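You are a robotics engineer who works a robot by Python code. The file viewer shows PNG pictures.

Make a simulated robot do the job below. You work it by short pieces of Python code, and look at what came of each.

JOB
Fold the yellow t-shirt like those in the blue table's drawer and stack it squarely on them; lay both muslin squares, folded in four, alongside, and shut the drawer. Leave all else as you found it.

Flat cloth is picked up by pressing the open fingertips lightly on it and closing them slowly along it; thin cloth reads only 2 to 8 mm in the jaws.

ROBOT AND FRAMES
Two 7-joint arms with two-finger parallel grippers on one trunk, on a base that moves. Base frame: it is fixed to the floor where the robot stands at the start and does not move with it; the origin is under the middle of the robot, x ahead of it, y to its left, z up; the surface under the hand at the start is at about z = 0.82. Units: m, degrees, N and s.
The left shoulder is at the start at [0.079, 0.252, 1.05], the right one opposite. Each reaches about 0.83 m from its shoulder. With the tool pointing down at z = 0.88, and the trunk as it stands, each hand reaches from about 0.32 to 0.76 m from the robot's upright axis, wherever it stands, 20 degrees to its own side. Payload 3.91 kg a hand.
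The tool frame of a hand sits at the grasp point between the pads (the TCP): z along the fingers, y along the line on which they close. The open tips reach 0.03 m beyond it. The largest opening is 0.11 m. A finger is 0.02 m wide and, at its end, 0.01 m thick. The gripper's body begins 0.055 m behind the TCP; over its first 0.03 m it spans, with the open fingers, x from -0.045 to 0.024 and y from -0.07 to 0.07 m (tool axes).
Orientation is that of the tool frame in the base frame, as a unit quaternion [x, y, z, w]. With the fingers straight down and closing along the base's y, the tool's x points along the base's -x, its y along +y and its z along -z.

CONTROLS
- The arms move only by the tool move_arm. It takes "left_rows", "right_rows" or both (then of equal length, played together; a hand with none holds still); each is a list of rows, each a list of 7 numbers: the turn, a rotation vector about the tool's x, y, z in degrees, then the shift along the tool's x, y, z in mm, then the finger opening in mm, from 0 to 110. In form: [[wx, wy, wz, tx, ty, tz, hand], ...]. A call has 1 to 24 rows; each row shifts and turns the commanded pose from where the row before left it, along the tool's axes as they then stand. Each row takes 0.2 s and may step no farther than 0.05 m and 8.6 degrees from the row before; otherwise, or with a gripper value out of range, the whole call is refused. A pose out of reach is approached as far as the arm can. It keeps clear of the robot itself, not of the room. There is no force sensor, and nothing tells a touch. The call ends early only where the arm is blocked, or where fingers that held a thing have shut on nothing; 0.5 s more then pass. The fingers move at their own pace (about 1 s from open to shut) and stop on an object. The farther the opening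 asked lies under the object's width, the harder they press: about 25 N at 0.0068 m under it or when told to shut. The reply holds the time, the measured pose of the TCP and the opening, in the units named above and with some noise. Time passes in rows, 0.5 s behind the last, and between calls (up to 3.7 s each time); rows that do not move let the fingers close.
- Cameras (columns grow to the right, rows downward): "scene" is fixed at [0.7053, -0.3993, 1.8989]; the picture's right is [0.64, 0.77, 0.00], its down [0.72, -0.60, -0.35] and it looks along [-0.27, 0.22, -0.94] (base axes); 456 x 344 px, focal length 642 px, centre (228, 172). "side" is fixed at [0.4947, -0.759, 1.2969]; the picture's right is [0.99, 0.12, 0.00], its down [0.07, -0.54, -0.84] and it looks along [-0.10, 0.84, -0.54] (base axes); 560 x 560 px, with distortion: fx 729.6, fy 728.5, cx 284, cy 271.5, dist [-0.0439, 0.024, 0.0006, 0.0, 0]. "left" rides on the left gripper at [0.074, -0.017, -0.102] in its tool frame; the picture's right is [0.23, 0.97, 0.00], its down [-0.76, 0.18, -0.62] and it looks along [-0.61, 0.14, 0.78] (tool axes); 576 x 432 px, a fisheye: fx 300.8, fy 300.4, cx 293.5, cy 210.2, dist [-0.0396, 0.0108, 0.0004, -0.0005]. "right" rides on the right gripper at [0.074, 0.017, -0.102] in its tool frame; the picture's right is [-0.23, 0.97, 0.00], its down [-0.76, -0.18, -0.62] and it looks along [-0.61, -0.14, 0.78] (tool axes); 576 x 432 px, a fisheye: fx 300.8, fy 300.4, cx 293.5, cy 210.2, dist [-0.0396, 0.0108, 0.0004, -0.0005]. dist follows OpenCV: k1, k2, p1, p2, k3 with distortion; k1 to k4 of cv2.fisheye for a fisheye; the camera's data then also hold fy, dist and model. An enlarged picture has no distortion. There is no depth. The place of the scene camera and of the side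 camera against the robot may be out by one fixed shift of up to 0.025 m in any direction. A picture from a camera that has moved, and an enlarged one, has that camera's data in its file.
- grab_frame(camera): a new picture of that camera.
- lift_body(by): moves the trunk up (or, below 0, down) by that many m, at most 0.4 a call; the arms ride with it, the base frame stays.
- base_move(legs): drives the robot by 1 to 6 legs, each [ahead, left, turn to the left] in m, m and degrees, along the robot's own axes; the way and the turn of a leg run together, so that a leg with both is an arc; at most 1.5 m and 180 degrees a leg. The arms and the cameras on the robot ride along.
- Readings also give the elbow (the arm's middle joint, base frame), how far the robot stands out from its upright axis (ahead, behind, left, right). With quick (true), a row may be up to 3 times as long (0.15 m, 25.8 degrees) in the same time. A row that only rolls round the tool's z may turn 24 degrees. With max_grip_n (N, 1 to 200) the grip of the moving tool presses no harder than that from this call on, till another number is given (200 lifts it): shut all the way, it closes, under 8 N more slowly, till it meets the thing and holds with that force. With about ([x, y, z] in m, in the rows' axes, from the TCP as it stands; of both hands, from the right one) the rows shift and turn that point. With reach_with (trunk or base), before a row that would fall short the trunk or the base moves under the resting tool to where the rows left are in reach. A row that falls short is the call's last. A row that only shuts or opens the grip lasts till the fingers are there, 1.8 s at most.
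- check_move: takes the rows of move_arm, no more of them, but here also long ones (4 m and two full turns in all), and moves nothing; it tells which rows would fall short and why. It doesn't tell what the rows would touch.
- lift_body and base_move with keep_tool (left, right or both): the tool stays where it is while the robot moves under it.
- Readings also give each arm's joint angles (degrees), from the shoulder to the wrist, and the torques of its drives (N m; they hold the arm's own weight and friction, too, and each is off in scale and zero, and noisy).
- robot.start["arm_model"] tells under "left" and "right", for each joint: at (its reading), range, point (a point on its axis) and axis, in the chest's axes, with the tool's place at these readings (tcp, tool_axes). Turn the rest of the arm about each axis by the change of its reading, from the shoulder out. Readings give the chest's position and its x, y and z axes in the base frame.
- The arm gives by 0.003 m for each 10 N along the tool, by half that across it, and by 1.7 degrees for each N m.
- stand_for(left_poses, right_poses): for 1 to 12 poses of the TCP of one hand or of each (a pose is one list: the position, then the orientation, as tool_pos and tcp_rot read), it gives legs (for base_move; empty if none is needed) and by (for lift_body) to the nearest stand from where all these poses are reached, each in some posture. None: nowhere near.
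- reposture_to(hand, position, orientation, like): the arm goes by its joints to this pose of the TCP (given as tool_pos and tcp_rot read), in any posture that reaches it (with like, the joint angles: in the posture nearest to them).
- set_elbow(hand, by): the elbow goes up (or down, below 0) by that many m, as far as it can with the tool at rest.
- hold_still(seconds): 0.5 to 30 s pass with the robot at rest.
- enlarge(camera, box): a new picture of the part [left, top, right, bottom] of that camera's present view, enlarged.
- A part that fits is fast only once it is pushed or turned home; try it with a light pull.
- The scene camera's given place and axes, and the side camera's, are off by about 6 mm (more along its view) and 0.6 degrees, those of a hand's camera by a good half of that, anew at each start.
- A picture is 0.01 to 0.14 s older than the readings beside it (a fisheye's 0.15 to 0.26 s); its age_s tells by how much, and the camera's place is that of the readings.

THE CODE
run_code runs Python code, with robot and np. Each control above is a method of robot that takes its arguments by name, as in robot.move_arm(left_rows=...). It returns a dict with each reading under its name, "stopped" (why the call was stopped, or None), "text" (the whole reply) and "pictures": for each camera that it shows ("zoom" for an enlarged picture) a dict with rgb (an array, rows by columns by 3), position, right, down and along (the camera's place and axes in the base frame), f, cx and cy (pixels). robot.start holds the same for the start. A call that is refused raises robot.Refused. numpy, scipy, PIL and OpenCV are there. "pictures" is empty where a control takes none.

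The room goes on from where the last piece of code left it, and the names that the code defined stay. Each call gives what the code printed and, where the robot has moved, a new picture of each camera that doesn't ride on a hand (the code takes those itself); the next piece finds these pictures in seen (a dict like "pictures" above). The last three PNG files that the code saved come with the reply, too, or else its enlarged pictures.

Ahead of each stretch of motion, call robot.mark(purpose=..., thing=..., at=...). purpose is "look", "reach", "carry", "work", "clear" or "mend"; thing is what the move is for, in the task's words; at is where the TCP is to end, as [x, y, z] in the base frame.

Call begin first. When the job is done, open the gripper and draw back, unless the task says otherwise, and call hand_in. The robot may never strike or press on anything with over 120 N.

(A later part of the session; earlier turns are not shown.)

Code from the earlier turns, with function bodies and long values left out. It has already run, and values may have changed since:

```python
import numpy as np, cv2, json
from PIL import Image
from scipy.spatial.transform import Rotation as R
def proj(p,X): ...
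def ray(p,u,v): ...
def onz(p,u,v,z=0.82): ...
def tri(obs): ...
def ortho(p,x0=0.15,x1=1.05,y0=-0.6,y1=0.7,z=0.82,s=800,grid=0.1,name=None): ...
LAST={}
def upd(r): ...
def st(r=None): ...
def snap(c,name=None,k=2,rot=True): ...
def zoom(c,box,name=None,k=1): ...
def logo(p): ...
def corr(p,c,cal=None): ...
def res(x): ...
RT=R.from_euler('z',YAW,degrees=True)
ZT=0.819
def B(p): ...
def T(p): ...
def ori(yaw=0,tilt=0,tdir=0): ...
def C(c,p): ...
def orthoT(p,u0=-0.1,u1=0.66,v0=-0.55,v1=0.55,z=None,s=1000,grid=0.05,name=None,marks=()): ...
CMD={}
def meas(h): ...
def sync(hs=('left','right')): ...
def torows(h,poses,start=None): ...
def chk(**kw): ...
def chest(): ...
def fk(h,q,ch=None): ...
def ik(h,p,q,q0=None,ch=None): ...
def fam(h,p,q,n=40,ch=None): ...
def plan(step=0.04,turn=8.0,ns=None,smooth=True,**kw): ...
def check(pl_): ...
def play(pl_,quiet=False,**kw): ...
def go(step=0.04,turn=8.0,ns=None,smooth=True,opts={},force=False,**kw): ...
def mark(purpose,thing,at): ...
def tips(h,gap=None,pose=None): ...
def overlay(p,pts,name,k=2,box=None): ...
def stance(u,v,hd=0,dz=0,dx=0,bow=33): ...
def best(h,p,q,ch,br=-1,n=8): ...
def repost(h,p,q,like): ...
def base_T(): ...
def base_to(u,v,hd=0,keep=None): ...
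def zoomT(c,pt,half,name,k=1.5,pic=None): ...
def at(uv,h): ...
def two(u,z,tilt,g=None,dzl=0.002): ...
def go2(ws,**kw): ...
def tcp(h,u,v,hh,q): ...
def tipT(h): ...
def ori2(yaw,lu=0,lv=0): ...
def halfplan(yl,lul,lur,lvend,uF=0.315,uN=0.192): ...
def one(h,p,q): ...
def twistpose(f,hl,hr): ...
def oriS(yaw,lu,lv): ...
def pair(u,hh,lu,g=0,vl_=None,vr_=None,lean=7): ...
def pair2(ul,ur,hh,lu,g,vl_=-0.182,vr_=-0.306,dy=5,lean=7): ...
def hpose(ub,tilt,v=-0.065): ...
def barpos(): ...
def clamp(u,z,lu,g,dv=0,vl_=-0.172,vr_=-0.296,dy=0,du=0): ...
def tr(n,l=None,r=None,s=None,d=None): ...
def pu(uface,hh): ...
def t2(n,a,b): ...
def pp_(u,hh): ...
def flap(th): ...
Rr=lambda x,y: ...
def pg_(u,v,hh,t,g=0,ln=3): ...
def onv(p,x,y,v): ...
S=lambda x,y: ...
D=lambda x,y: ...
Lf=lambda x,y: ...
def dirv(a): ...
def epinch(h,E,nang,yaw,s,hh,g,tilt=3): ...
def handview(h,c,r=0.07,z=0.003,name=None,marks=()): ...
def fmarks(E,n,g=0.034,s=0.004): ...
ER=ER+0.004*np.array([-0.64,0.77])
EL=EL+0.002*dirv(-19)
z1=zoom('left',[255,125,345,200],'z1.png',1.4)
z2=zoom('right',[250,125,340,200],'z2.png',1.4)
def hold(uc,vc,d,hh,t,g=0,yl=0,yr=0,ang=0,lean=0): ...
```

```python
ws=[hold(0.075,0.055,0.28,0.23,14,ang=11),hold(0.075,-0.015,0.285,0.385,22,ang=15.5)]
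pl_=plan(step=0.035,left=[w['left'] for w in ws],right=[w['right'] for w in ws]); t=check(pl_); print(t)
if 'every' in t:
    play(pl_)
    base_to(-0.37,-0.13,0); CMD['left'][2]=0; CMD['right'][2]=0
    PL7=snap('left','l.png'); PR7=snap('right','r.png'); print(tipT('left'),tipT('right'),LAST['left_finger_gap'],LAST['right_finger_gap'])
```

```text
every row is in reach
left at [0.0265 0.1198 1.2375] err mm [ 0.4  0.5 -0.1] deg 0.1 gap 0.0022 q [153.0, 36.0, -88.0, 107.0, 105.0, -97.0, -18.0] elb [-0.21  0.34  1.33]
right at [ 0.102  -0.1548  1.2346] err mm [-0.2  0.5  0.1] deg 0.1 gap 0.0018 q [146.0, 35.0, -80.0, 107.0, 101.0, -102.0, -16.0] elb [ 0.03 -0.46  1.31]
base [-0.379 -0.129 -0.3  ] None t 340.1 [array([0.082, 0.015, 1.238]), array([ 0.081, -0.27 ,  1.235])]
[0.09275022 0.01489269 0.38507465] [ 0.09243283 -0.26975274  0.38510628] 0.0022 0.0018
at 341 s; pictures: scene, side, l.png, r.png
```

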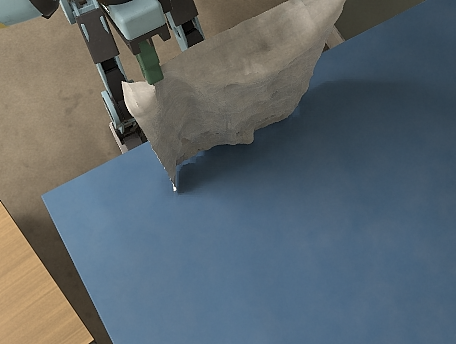

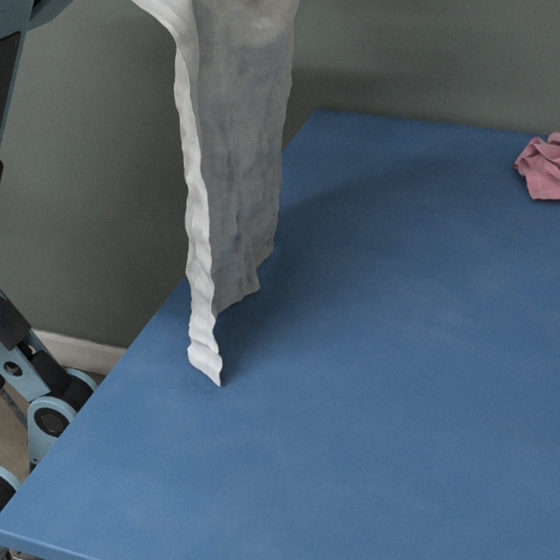

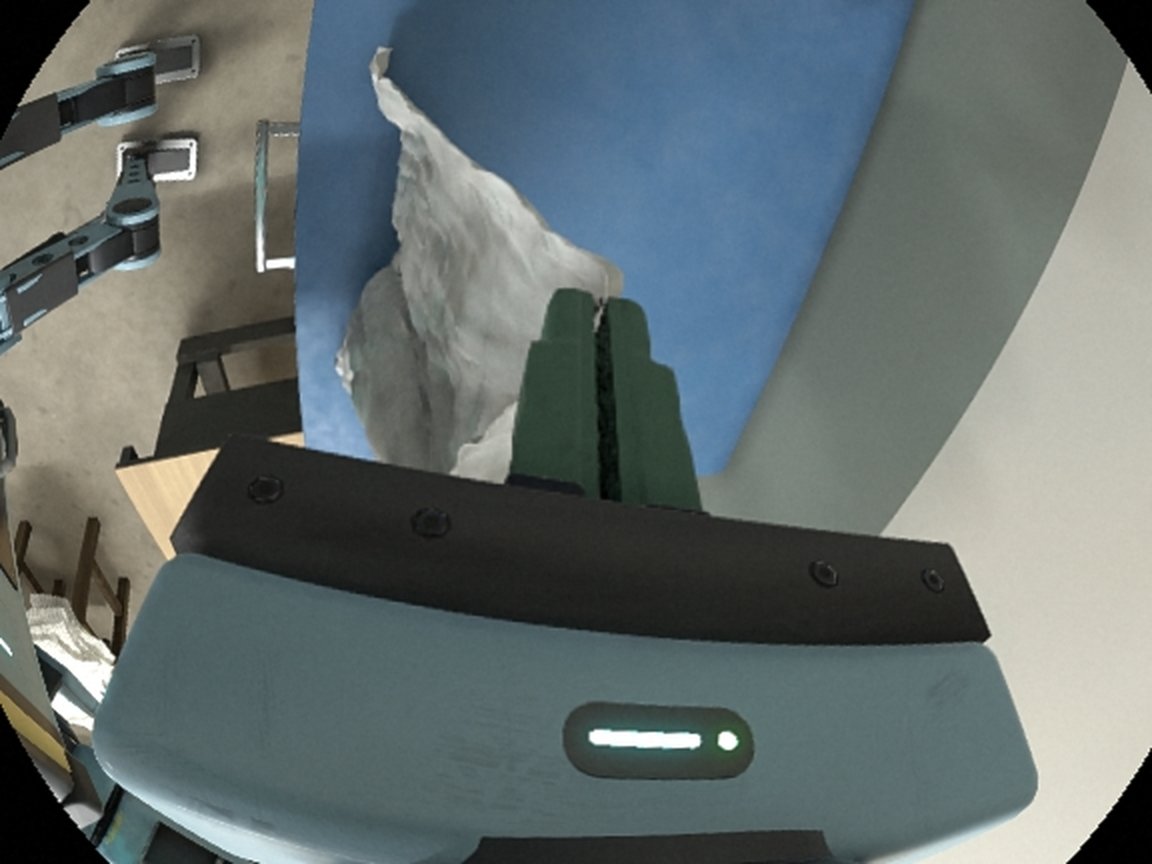

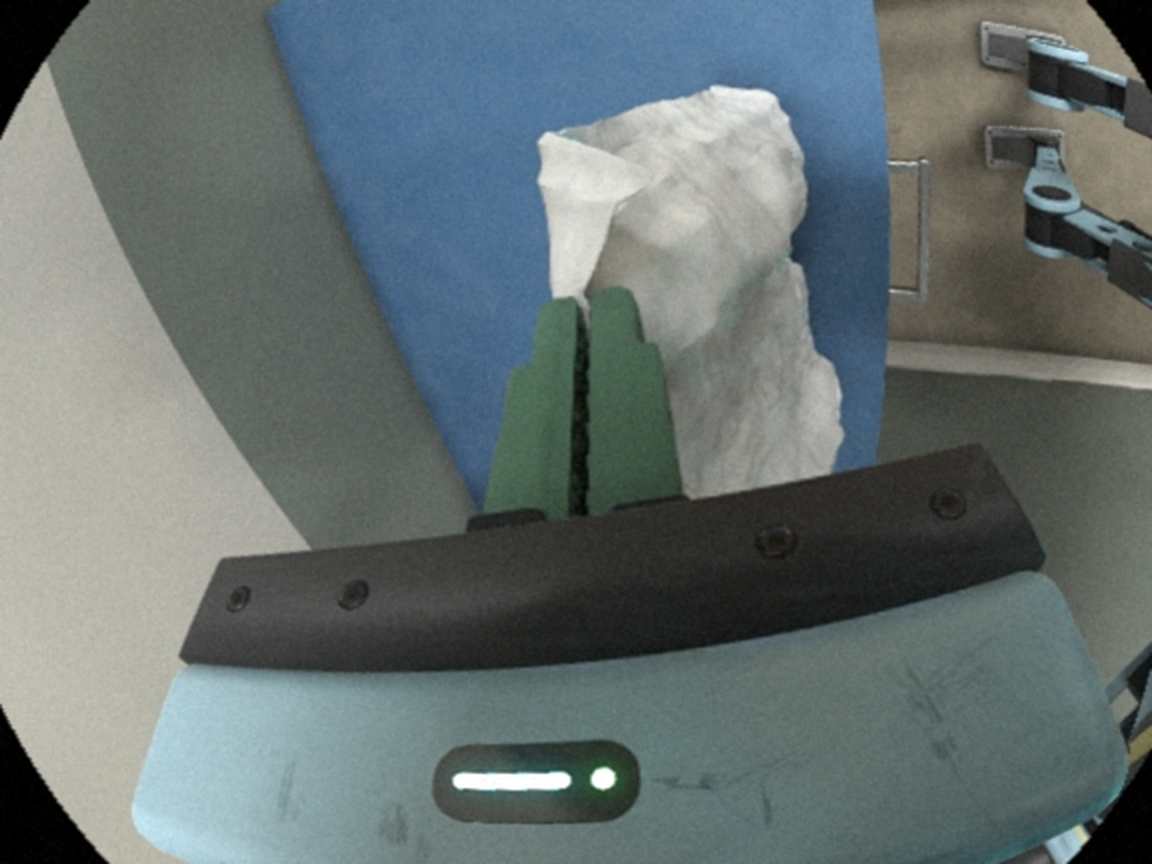

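```python
ZS=zoom('scene',[100,0,360,200],'z1.png',2.4); ZD=zoom('side',[60,0,420,400],'z2.png',1.8)
```

```text
at 343 s; pictures: z1.png, z2.png
```

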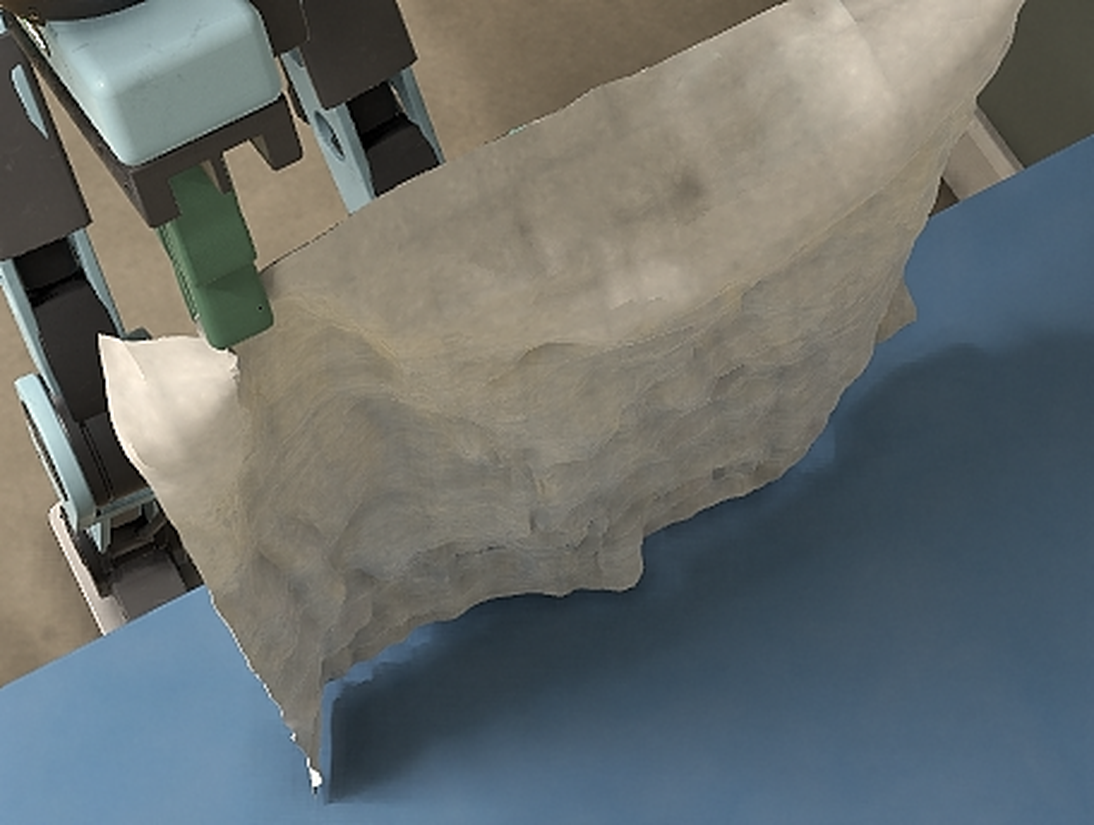

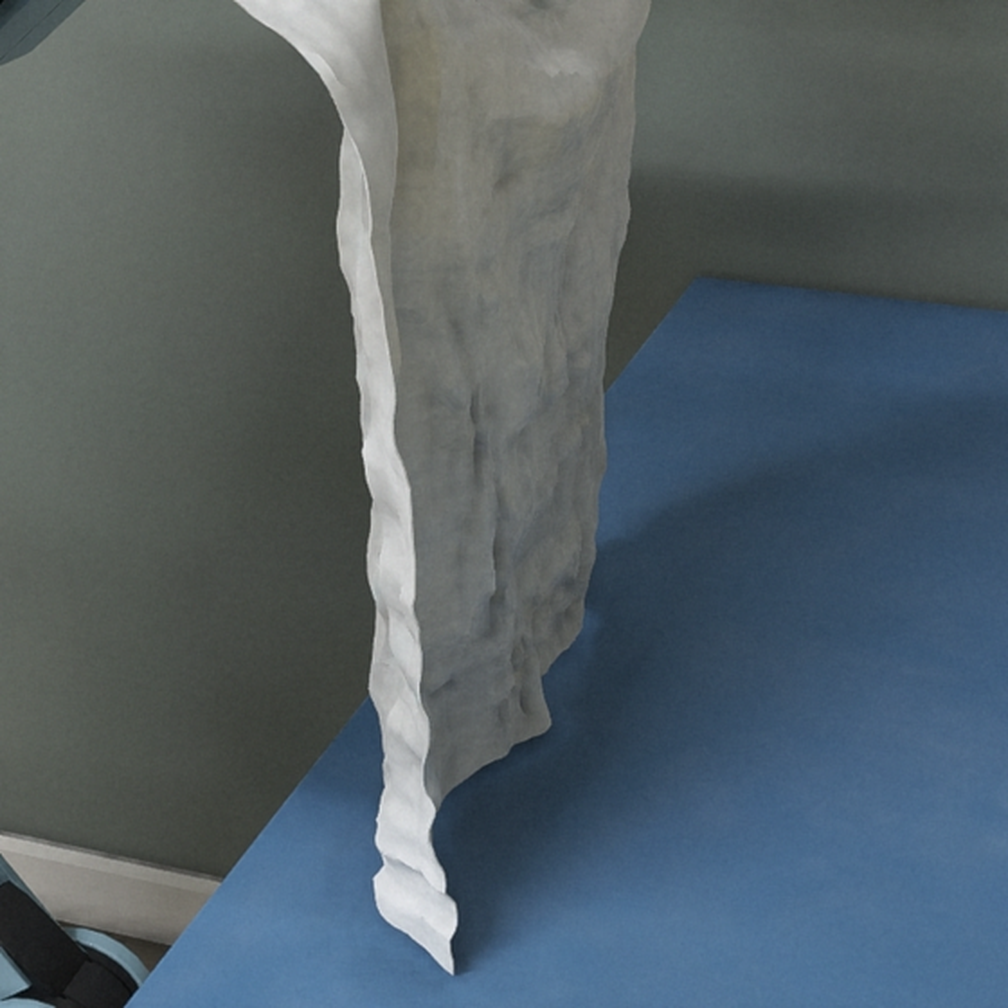

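```python
zs=C('scene',ZS); zd=C('side',ZD); pl7=C('left',PL7); pr7=C('right',PR7)
S=lambda x,y:(zs,x/2.4,y/2.4); D=lambda x,y:(zd,x/1.8,y/1.8); Lf=lambda x,y:(pl7,x/2,y/2); Rr=lambda x,y:(pr7,x/2,y/2)
for k,o in {'BR':[S(315,795),D(454,975),Rr(712,87)],'BL':[S(917,320),Lf(391,48)],'TR':[S(99,335),Rr(650,180)],'TR2':[S(99,335),Rr(543,132)],'bottom kink':[S(640,585),D(550,728)],'bottom r':[S(325,682),D(438,803)]}.items():
    x=tri(o); print(k,np.round(T(x[0])-[0,0,ZT],4),np.round(x[1],4))
# top edge: intersect scene rays with the vertical plane through both tips
for x,y in((258,272),(400,185),(590,90),(790,0)):
    o=T(zs['position']); d=RT.inv().apply(ray(zs,x/2.4,y/2.4)); print((o+d*(0.085-o[0])/d[0]-[0,0,ZT]).round(3))
```

```text
BR [ 0.1265 -0.2844  0.0179] [0.0077 0.0139 0.0191]
BL [0.0653 0.0512 0.0463] [0.0021 0.0021]
TR [ 0.0762 -0.3063  0.3761] [0.0019 0.0019]
TR2 [ 0.0888 -0.3168  0.3955] [0.0064 0.0064]
bottom kink [ 0.0974 -0.1125  0.0036] [0.001 0.001]
bottom r [ 0.0998 -0.2642  0.0698] [0.0047 0.0047]
[ 0.085 -0.257  0.383]
[ 0.085 -0.207  0.392]
[ 0.085 -0.14   0.394]
[ 0.085 -0.067  0.389]
at 343 s; pictures: none, as the robot has not moved
```

```python
vc=-0.1275
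mark('work','white muslin square: lay it flat',hold(0.395,vc,0.285,0.012,0)['left'][0])
ws=[hold(0.03,vc,0.285,0.40,18),hold(-0.025,vc,0.285,0.375,15),hold(-0.02,vc,0.285,0.335,12),hold(0.03,vc,0.285,0.31,10)]
ok=go2(ws,step=0.03)
if ok:
    PR7=snap('right','r.png')
```

```text
NOT RUN: right hand would fall short: row 4, 5 (row 4: the arm would meet the robot's body; short by 0.02 m and 1.0 degrees; another posture of the arm reaches the last pose; with reach_with the robot looks for a place from which the rows are in reach)
at 343 s; pictures: scene, side
```

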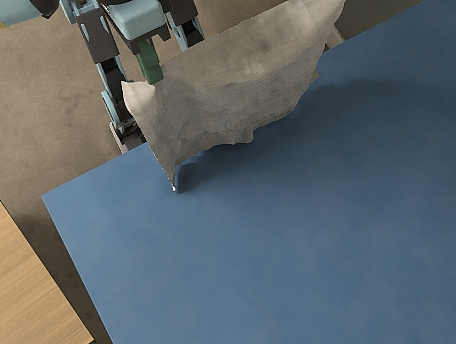

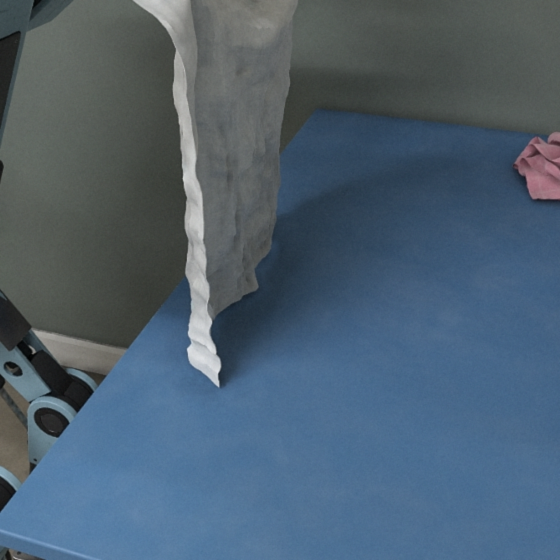

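```python
def chk2(ws,**kw): return check(plan(left=[w['left'] for w in ws],right=[w['right'] for w in ws],**kw))
for u0,t,ln in((-0.02,5,0),(-0.02,8,10),(-0.01,8,8),(0.0,10,8),(-0.02,5,15)):
    ws=[hold(0.035,vc,0.285,0.395,15,lean=ln/2),hold(u0,vc,0.285,0.365,t,lean=ln),hold(u0,vc,0.285,0.335,t,lean=ln),hold(0.03,vc,0.285,0.31,t,lean=ln)]
    print(u0,t,ln,chk2(ws,step=0.03)[:170])
```

```text
-0.02 5 0 every row is in reach
-0.02 8 10 every row is in reach
-0.01 8 8 every row is in reach
0.0 10 8 every row is in reach
-0.02 5 15 every row is in reach
at 343 s; pictures: scene, side
```

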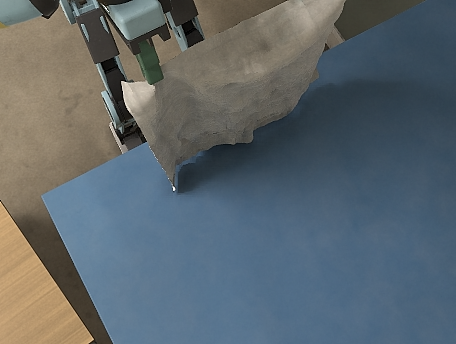

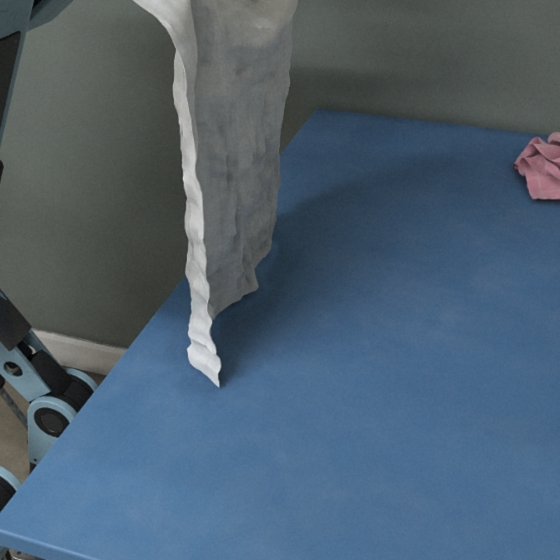

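```python
ws=[hold(0.03,vc,0.285,0.40,12,lean=2),hold(-0.032,vc,0.285,0.385,4,lean=4),hold(-0.028,vc,0.285,0.335,4,lean=4),hold(0.03,vc,0.285,0.305,6,lean=3)]
ok=go2(ws,step=0.028)
if ok:
    PR7=snap('right','r.png')
```

```text
left at [0.0268 0.0165 1.1601] err mm [-0.1 -0.1  0.5] deg 0.2 gap 0.0022 q [145.0, 41.0, -88.0, 117.0, 115.0, -94.0, -12.0] elb [-0.08  0.32  1.29]
right at [ 0.0268 -0.2719  1.1565] err mm [-0.1 -0.3  0. ] deg 0.2 gap 0.0018 q [138.0, 39.0, -80.0, 117.0, 112.0, -99.0, -9.0] elb [-0.06 -0.57  1.26]
at 346 s; pictures: scene, side, r.png
```

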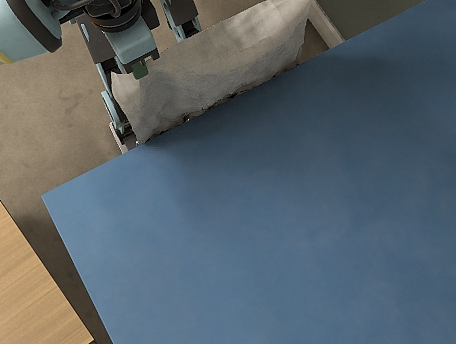

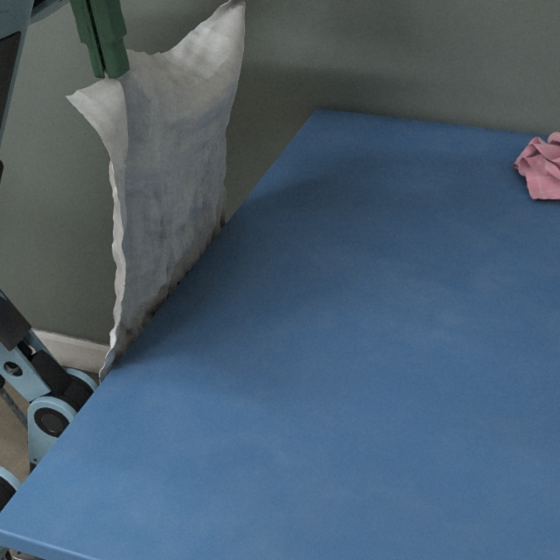

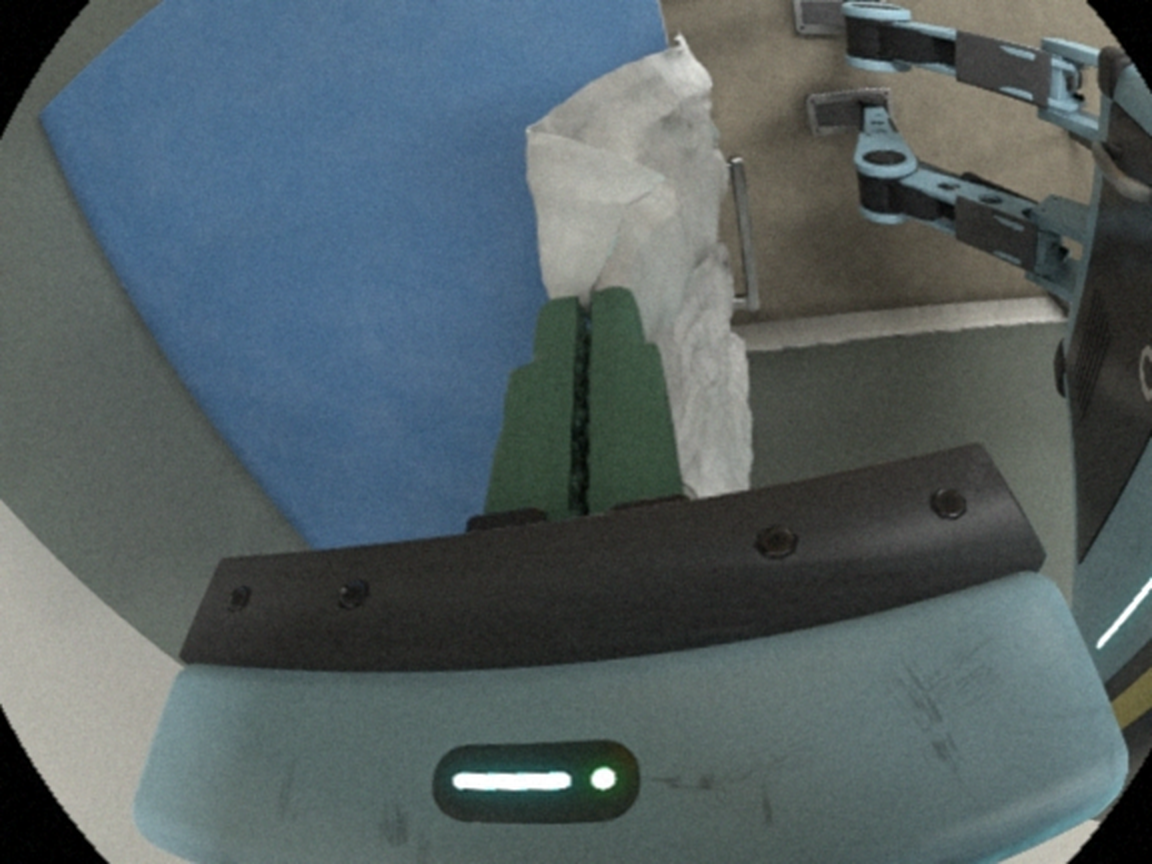

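```python
go2([hold(0.05,vc,0.295,0.265,6,lean=2)],step=0.025)
b=base_T(); base_to(-0.245,b[1],0); CMD['left'][2]=0; CMD['right'][2]=0
ws=[hold(0.29,vc,0.30,0.15,2),hold(0.36,vc,0.30,0.065,-2),hold(0.385,vc,0.30,0.03,-4)]
go2(ws,step=0.026)
PL7=snap('left','l.png'); PR7=snap('right','r.png')
orthoT(C('scene',snap('scene')),-0.03,0.47,-0.40,0.12,s=1600,z=ZT+0.003,grid=0.05,name='o1.png');
```

```text
left at [0.0472 0.0198 1.119 ] err mm [ 0.4 -1.3 -0.6] deg 0.2 gap 0.0022 q [142.0, 41.0, -93.0, 117.0, 110.0, -91.0, -14.0] elb [-0.07  0.32  1.27]
right at [ 0.0473 -0.2764  1.116 ] err mm [ 0.4 -0.3 -0.5] deg 0.4 gap 0.0018 q [134.0, 40.0, -84.0, 117.0, 106.0, -96.0, -12.0] elb [-0.06 -0.58  1.24]
base [-0.241 -0.133  0.2  ] None t 351.3 [array([0.177, 0.025, 1.12 ]), array([ 0.179, -0.272,  1.116])]
left at [0.3873 0.0219 0.8845] err mm [ 0.2 -0.6 -0.2] deg 0.4 gap 0.0022 q [113.0, 16.0, -103.0, 54.0, 99.0, -81.0, -53.0] elb [0.14 0.19 1.14]
right at [ 0.3879 -0.2775  0.8818] err mm [0.8 0.  0.2] deg 0.1 gap 0.0018 q [109.0, 16.0, -95.0, 55.0, 92.0, -85.0, -52.0] elb [ 0.15 -0.45  1.12]
at 355 s; pictures: scene, side, l.png, r.png, o1.png
```

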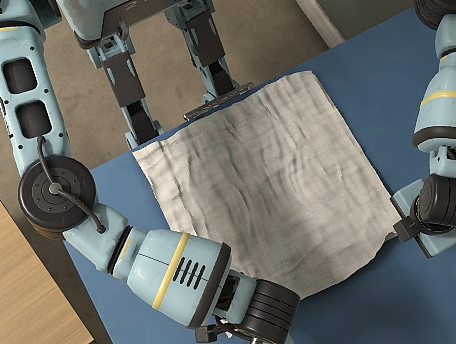

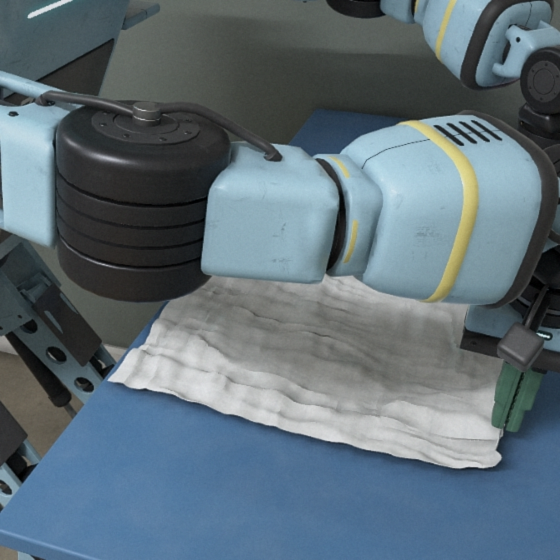

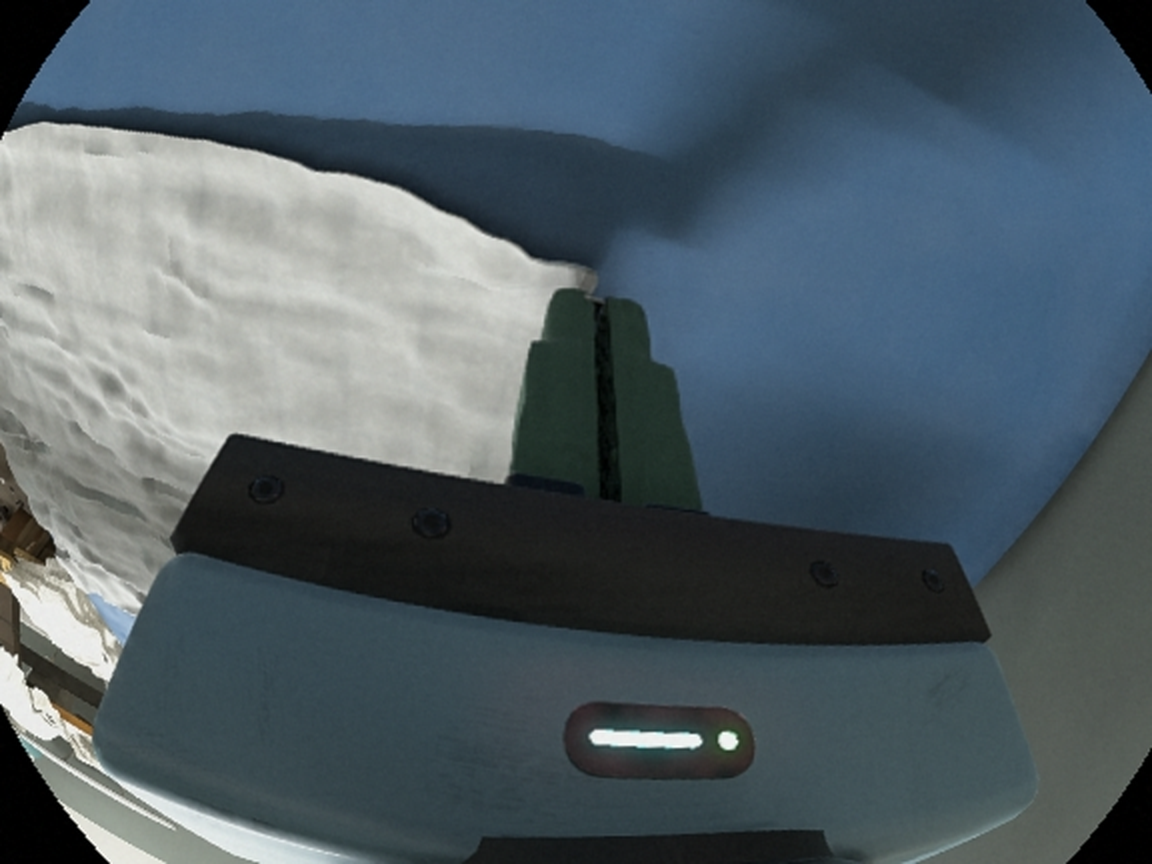

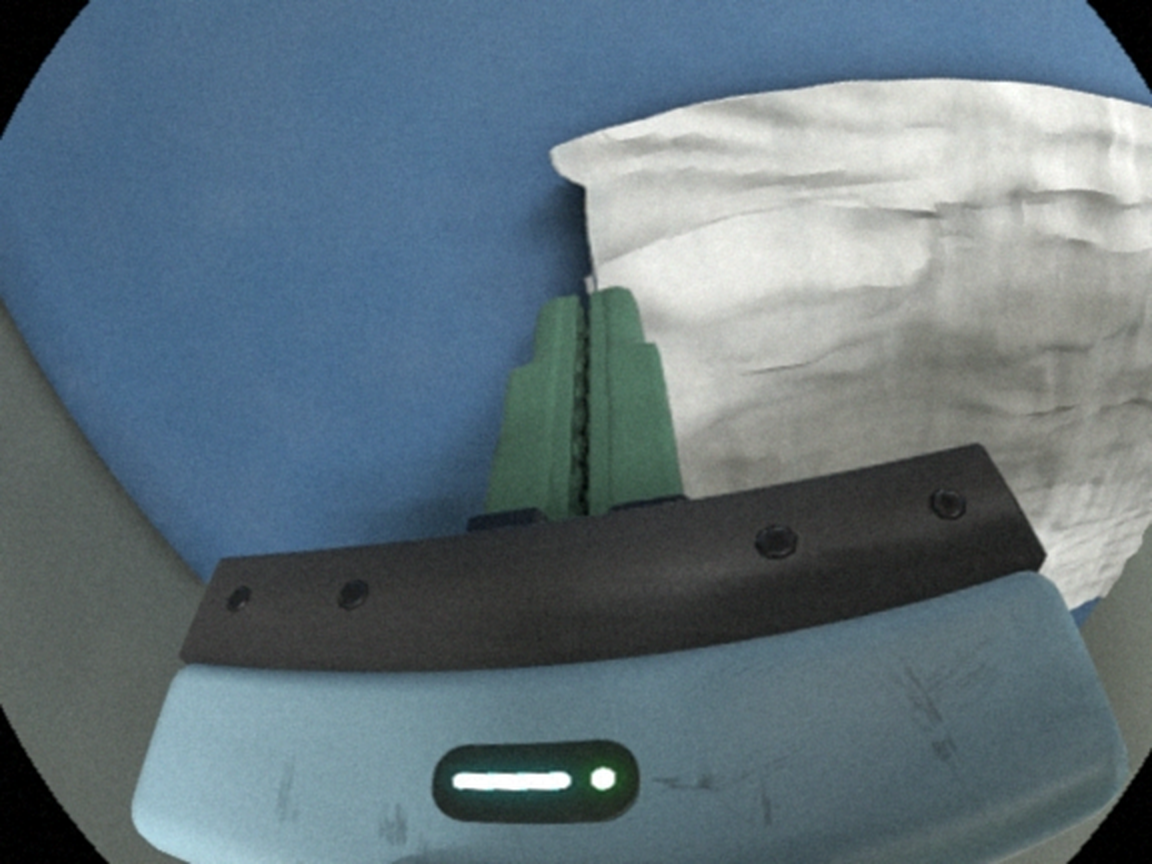

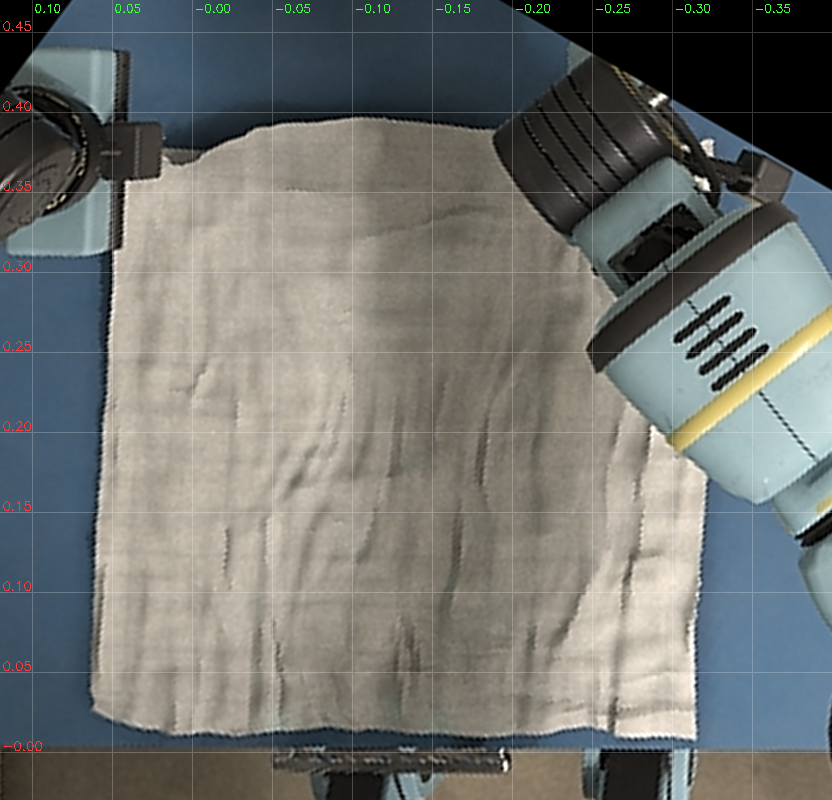

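```python
w=hold(0.388,vc,0.30,0.012,-4); qr=oriS(88,-3,0)
mark('reach','white muslin square: far right corner',tcp('right',0.39,-0.322,0.0,qr))
go(step=[0.015,0.01,0.02,0.025],ns=[0,2,0,0],left=[w['left']]*4,right=[(tcp('right',0.389,-0.278,0.008,qr),qr,0),(tcp('right',0.392,-0.278,0.010,qr),qr,18),(tcp('right',0.394,-0.290,0.035,qr),qr,30),(tcp('right',0.390,-0.320,0.03,qr),qr,36)])
a=handview('left',(0.38,0.03),z=0.008); b=handview('right',(0.38,-0.31),z=0.003)
Image.fromarray(np.hstack([a,b])).save('o1.png')
z1=zoom('left',[200,70,400,240]); z2=zoom('right',[200,70,400,240]); Image.fromarray(np.hstack([z1['rgb'],z2['rgb']])).save('z1.png')
```

```text
left at [0.3902 0.0217 0.8665] err mm [ 0.1 -0.8 -0.2] deg 0.3 gap 0.0022 q [111.0, 14.0, -103.0, 51.0, 98.0, -80.0, -54.0] elb [0.15 0.18 1.12]
right at [ 0.3921 -0.3198  0.8816] err mm [ 0.6  0.2 -0.1] deg 0.3 gap 0.036 q [110.0, 22.0, -95.0, 57.0, 91.0, -84.0, -52.0] elb [ 0.14 -0.47  1.12]
at 357 s; pictures: scene, side, o1.png, z1.png
```

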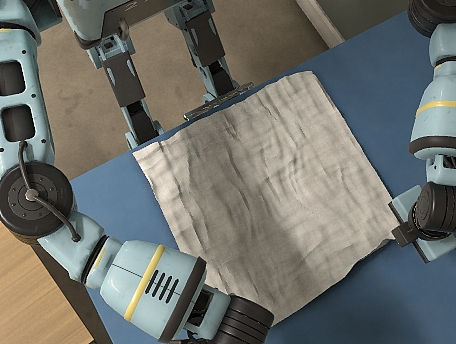

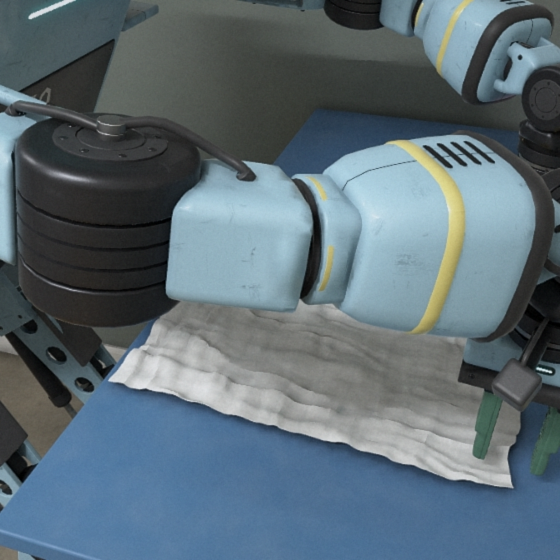

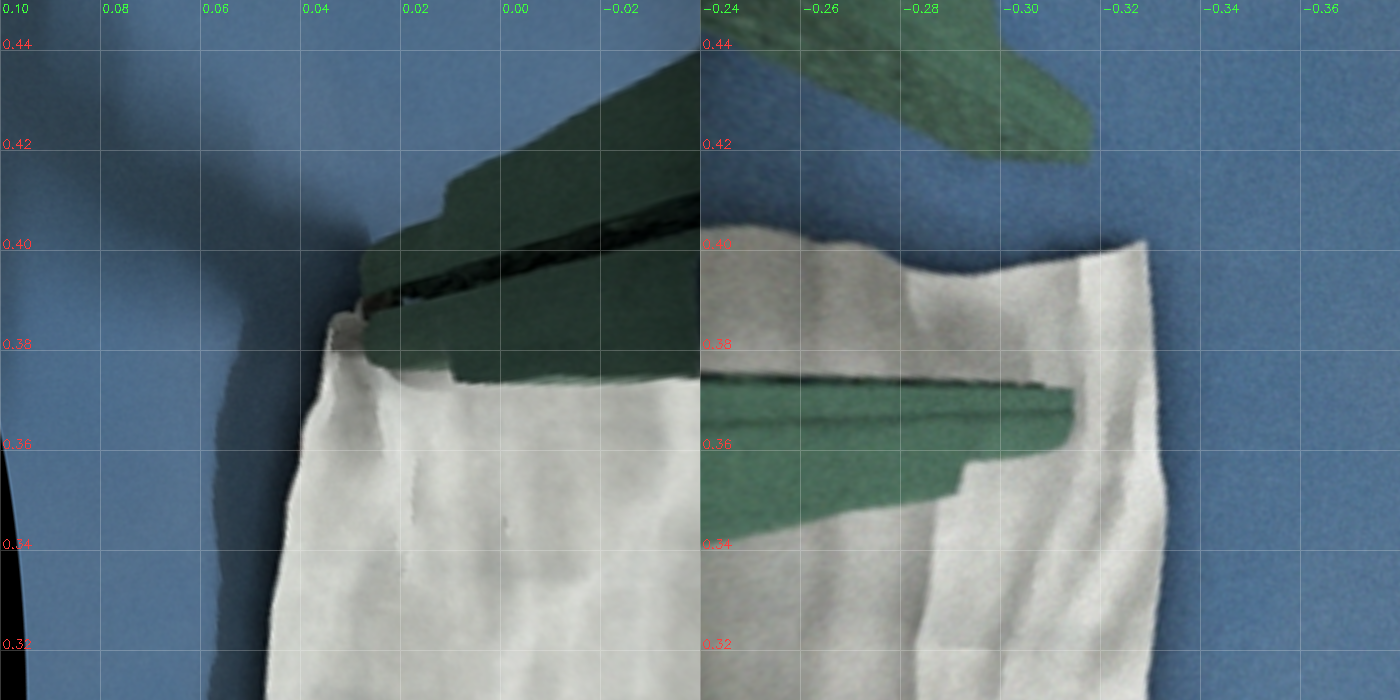

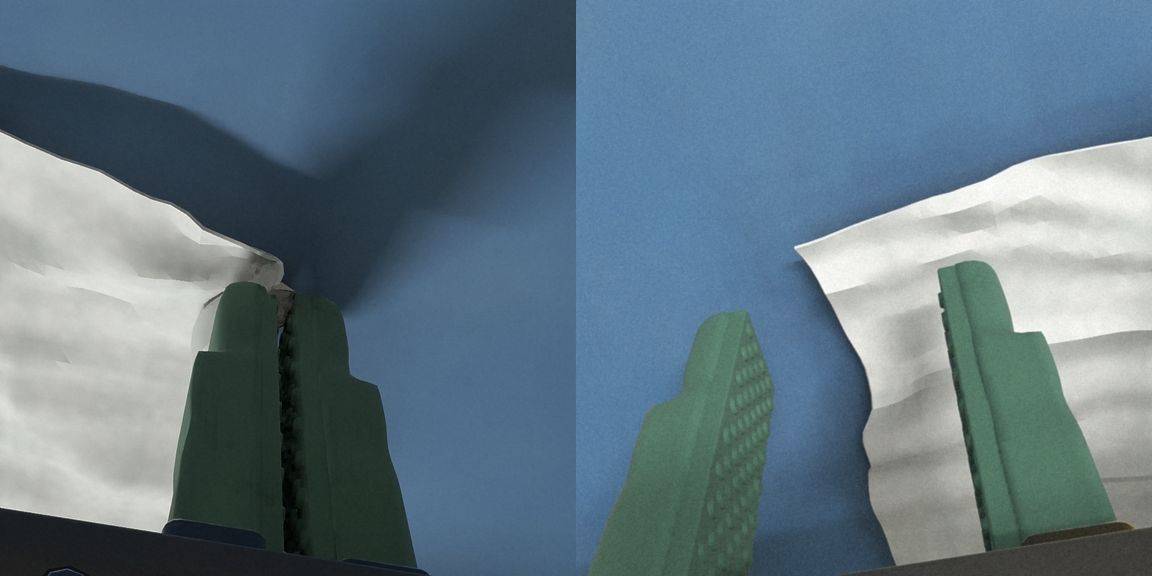

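```python
ER=np.array([0.399,-0.3165])
go(step=0.014,right=[epinch('right',ER,180,90,0.006,0.0,40)])
mark('work','white muslin square: pinch the corner',epinch('right',ER,180,90,0.025,0,0)[0])
go(step=0.006,ns=[8,1],smooth=False,right=[epinch('right',ER,180,90,0.025,0.0,0),(None,None,0)])
z2=zoom('right',[230,100,370,210],'z1.png',1.4)
```

```text
right at [ 0.3953 -0.3173  0.8543] err mm [ 0.8 -0.8  2.6] deg 0.4 gap 0.0385 q [107.0, 20.0, -95.0, 53.0, 90.0, -82.0, -55.0] elb [ 0.14 -0.46  1.1 ]
right at [ 0.3771 -0.3162  0.8537] err mm [1.5 0.3 2. ] deg 0.3 gap 0.0014 q [108.0, 23.0, -97.0, 62.0, 91.0, -80.0, -51.0] elb [ 0.14 -0.48  1.11]
at 360 s; pictures: scene, side, z1.png
```

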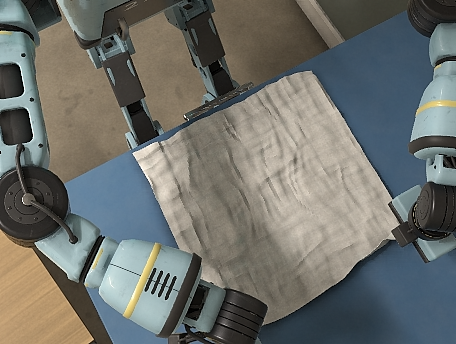

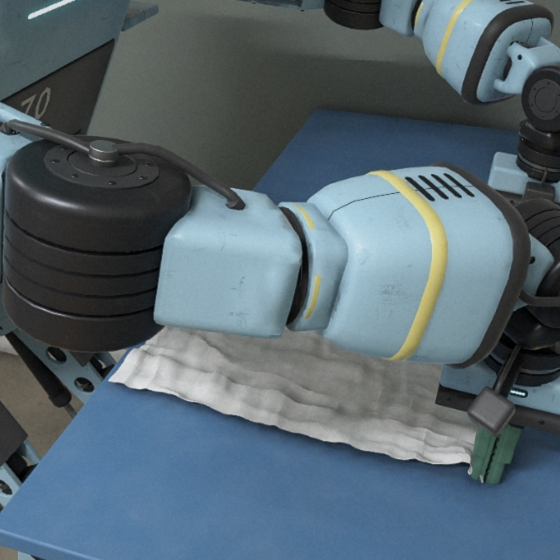

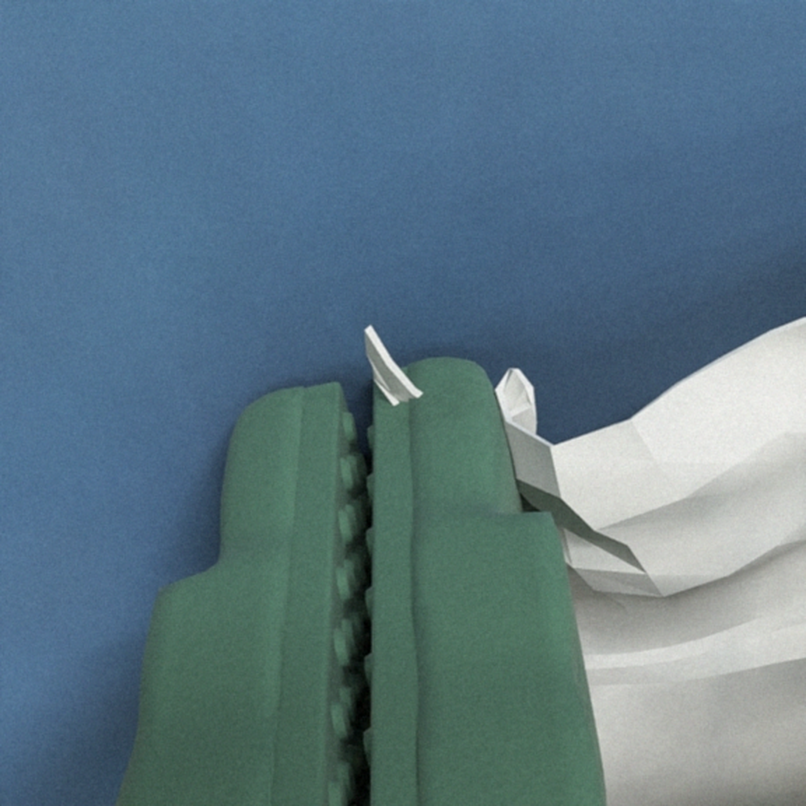

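```python
Z3=zoom('side',[430,410,530,500],'z2.png',1.6); PR7=snap('right','r.png')
```

```text
at 360 s; pictures: z2.png, r.png
```

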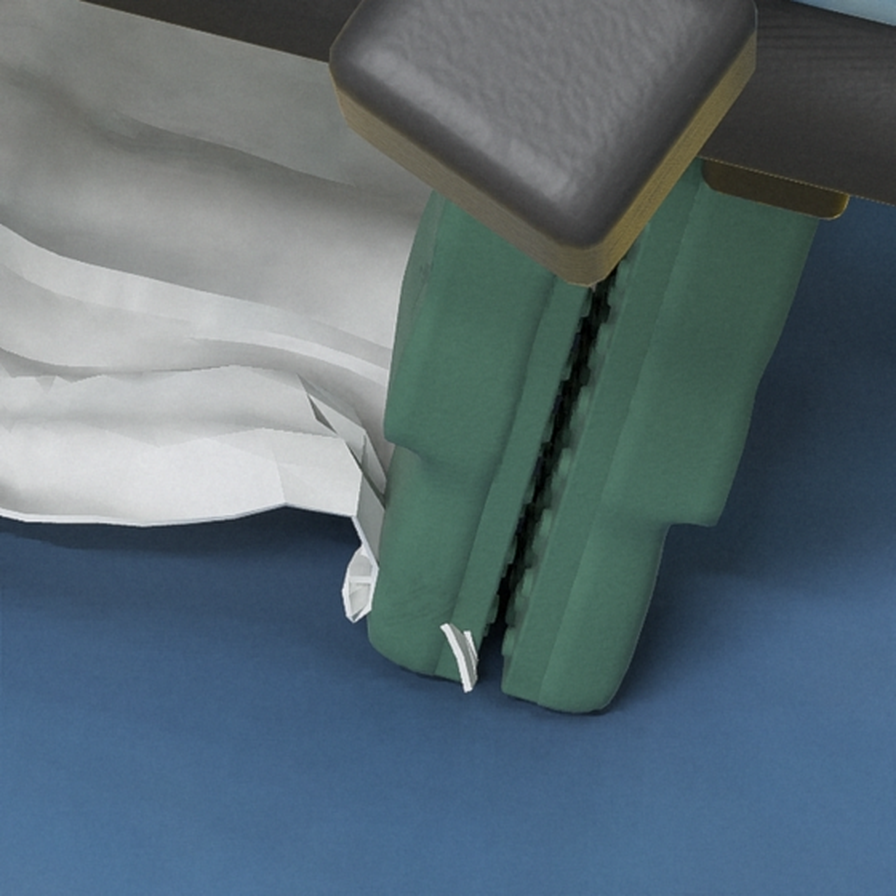

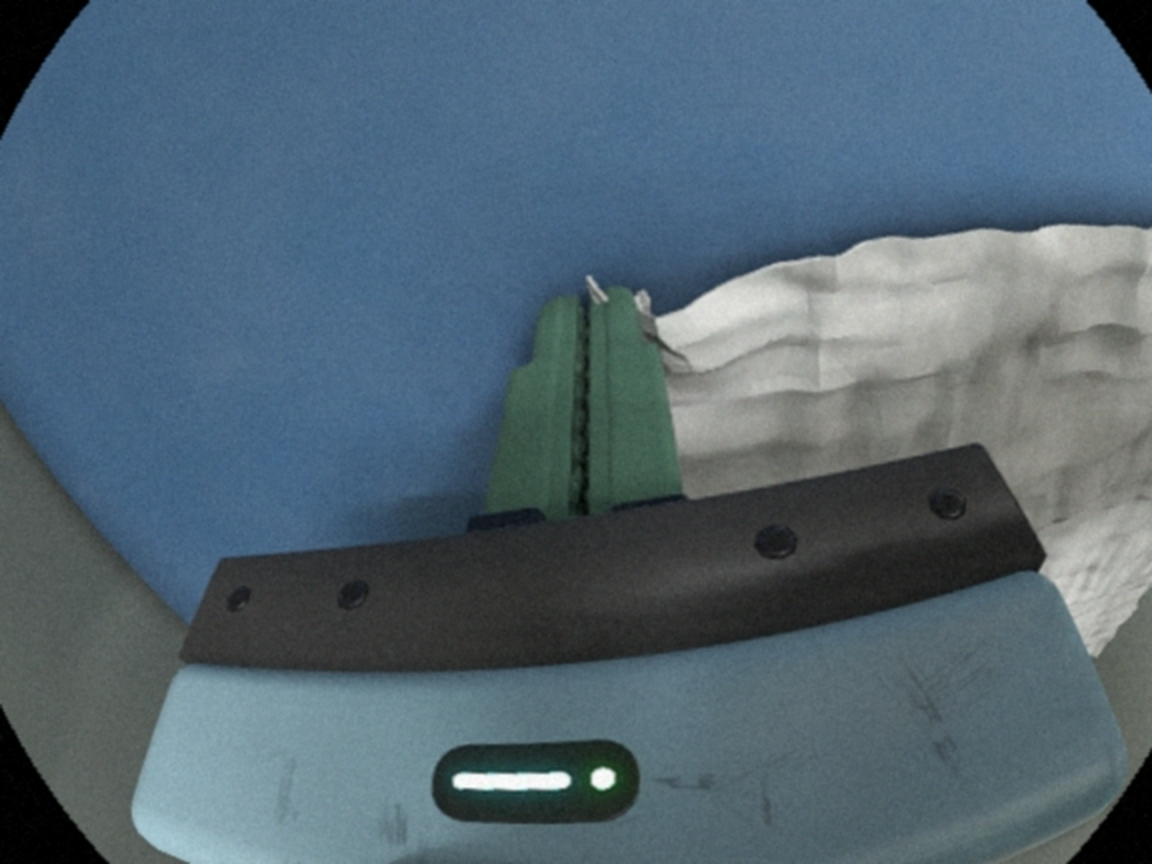

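```python
mark('mend','white muslin square: far right corner',epinch('right',ER,180,90,0.02,0.03,40)[0])
go(step=[0.006,0.012],ns=[3,3],right=[epinch('right',ER,180,90,0.013,0.004,24,1),epinch('right',ER,180,90,0.016,0.035,36,0)])
z2=zoom('right',[200,70,400,240],'z1.png',1.4); Z3=zoom('side',[430,410,530,500],'z2.png',1.4)
```

```text
right at [ 0.3843 -0.3173  0.8873] err mm [ 1.3 -0.8  0.6] deg 0.1 gap 0.0356 q [111.0, 25.0, -96.0, 65.0, 89.0, -81.0, -50.0] elb [ 0.13 -0.49  1.12]
at 362 s; pictures: scene, side, z1.png, z2.png
```

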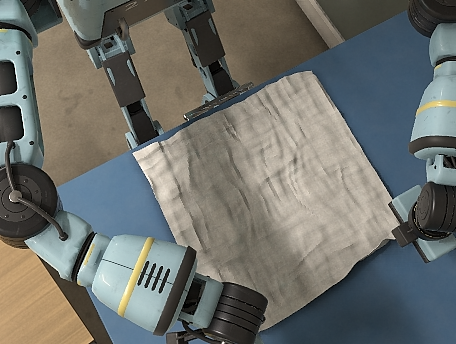

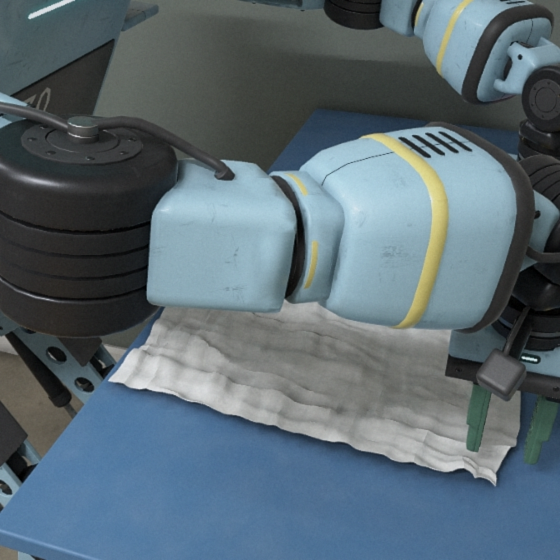

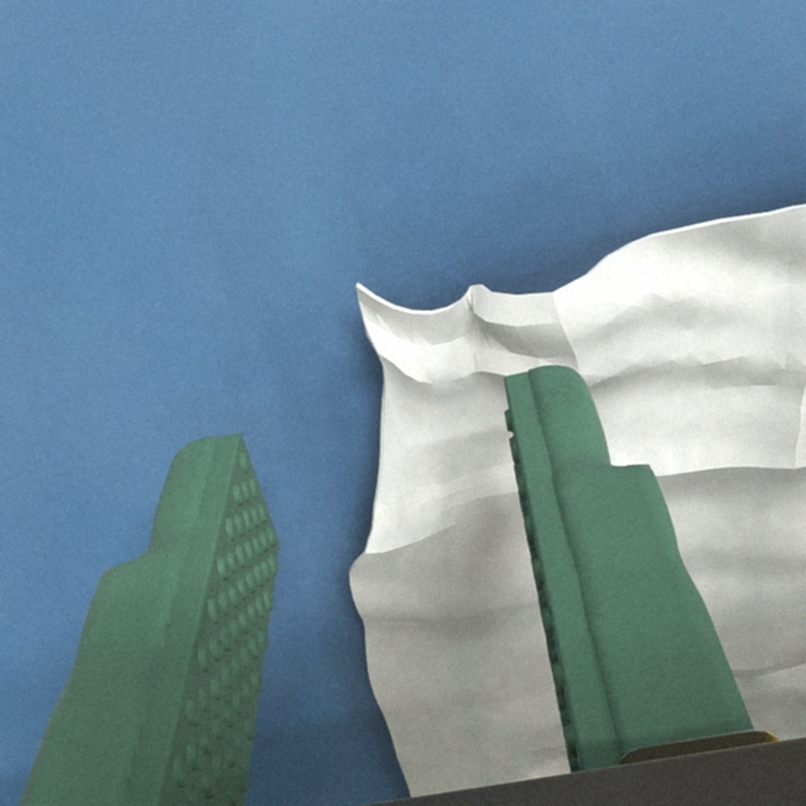

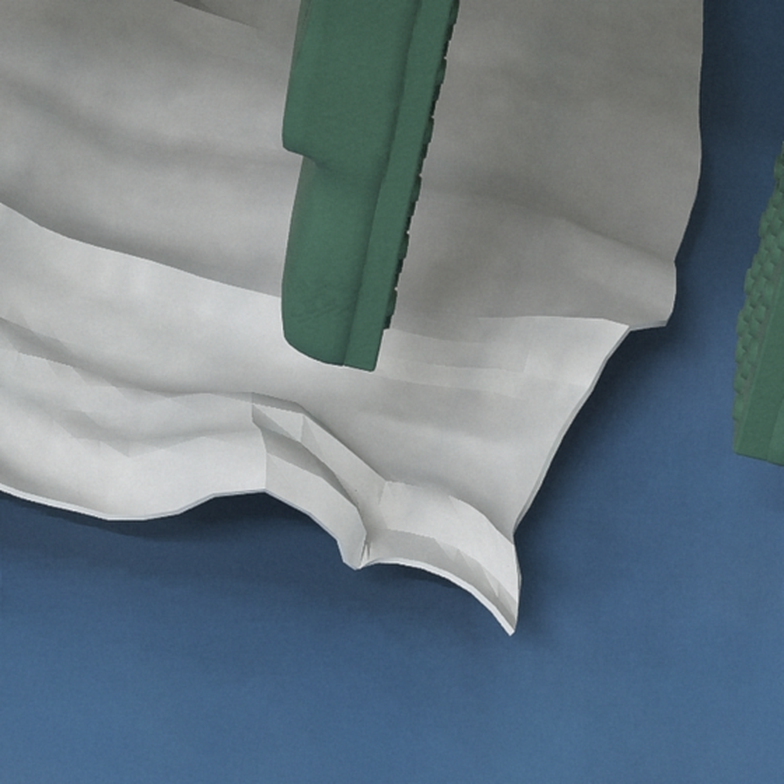

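```python
ER=np.array([0.392,-0.311])
b=handview('right',(0.38,-0.31),z=0.003,marks=fmarks(ER,180,0.036,0.006),name='o1.png')
```

```text
at 362 s; pictures: o1.png
```

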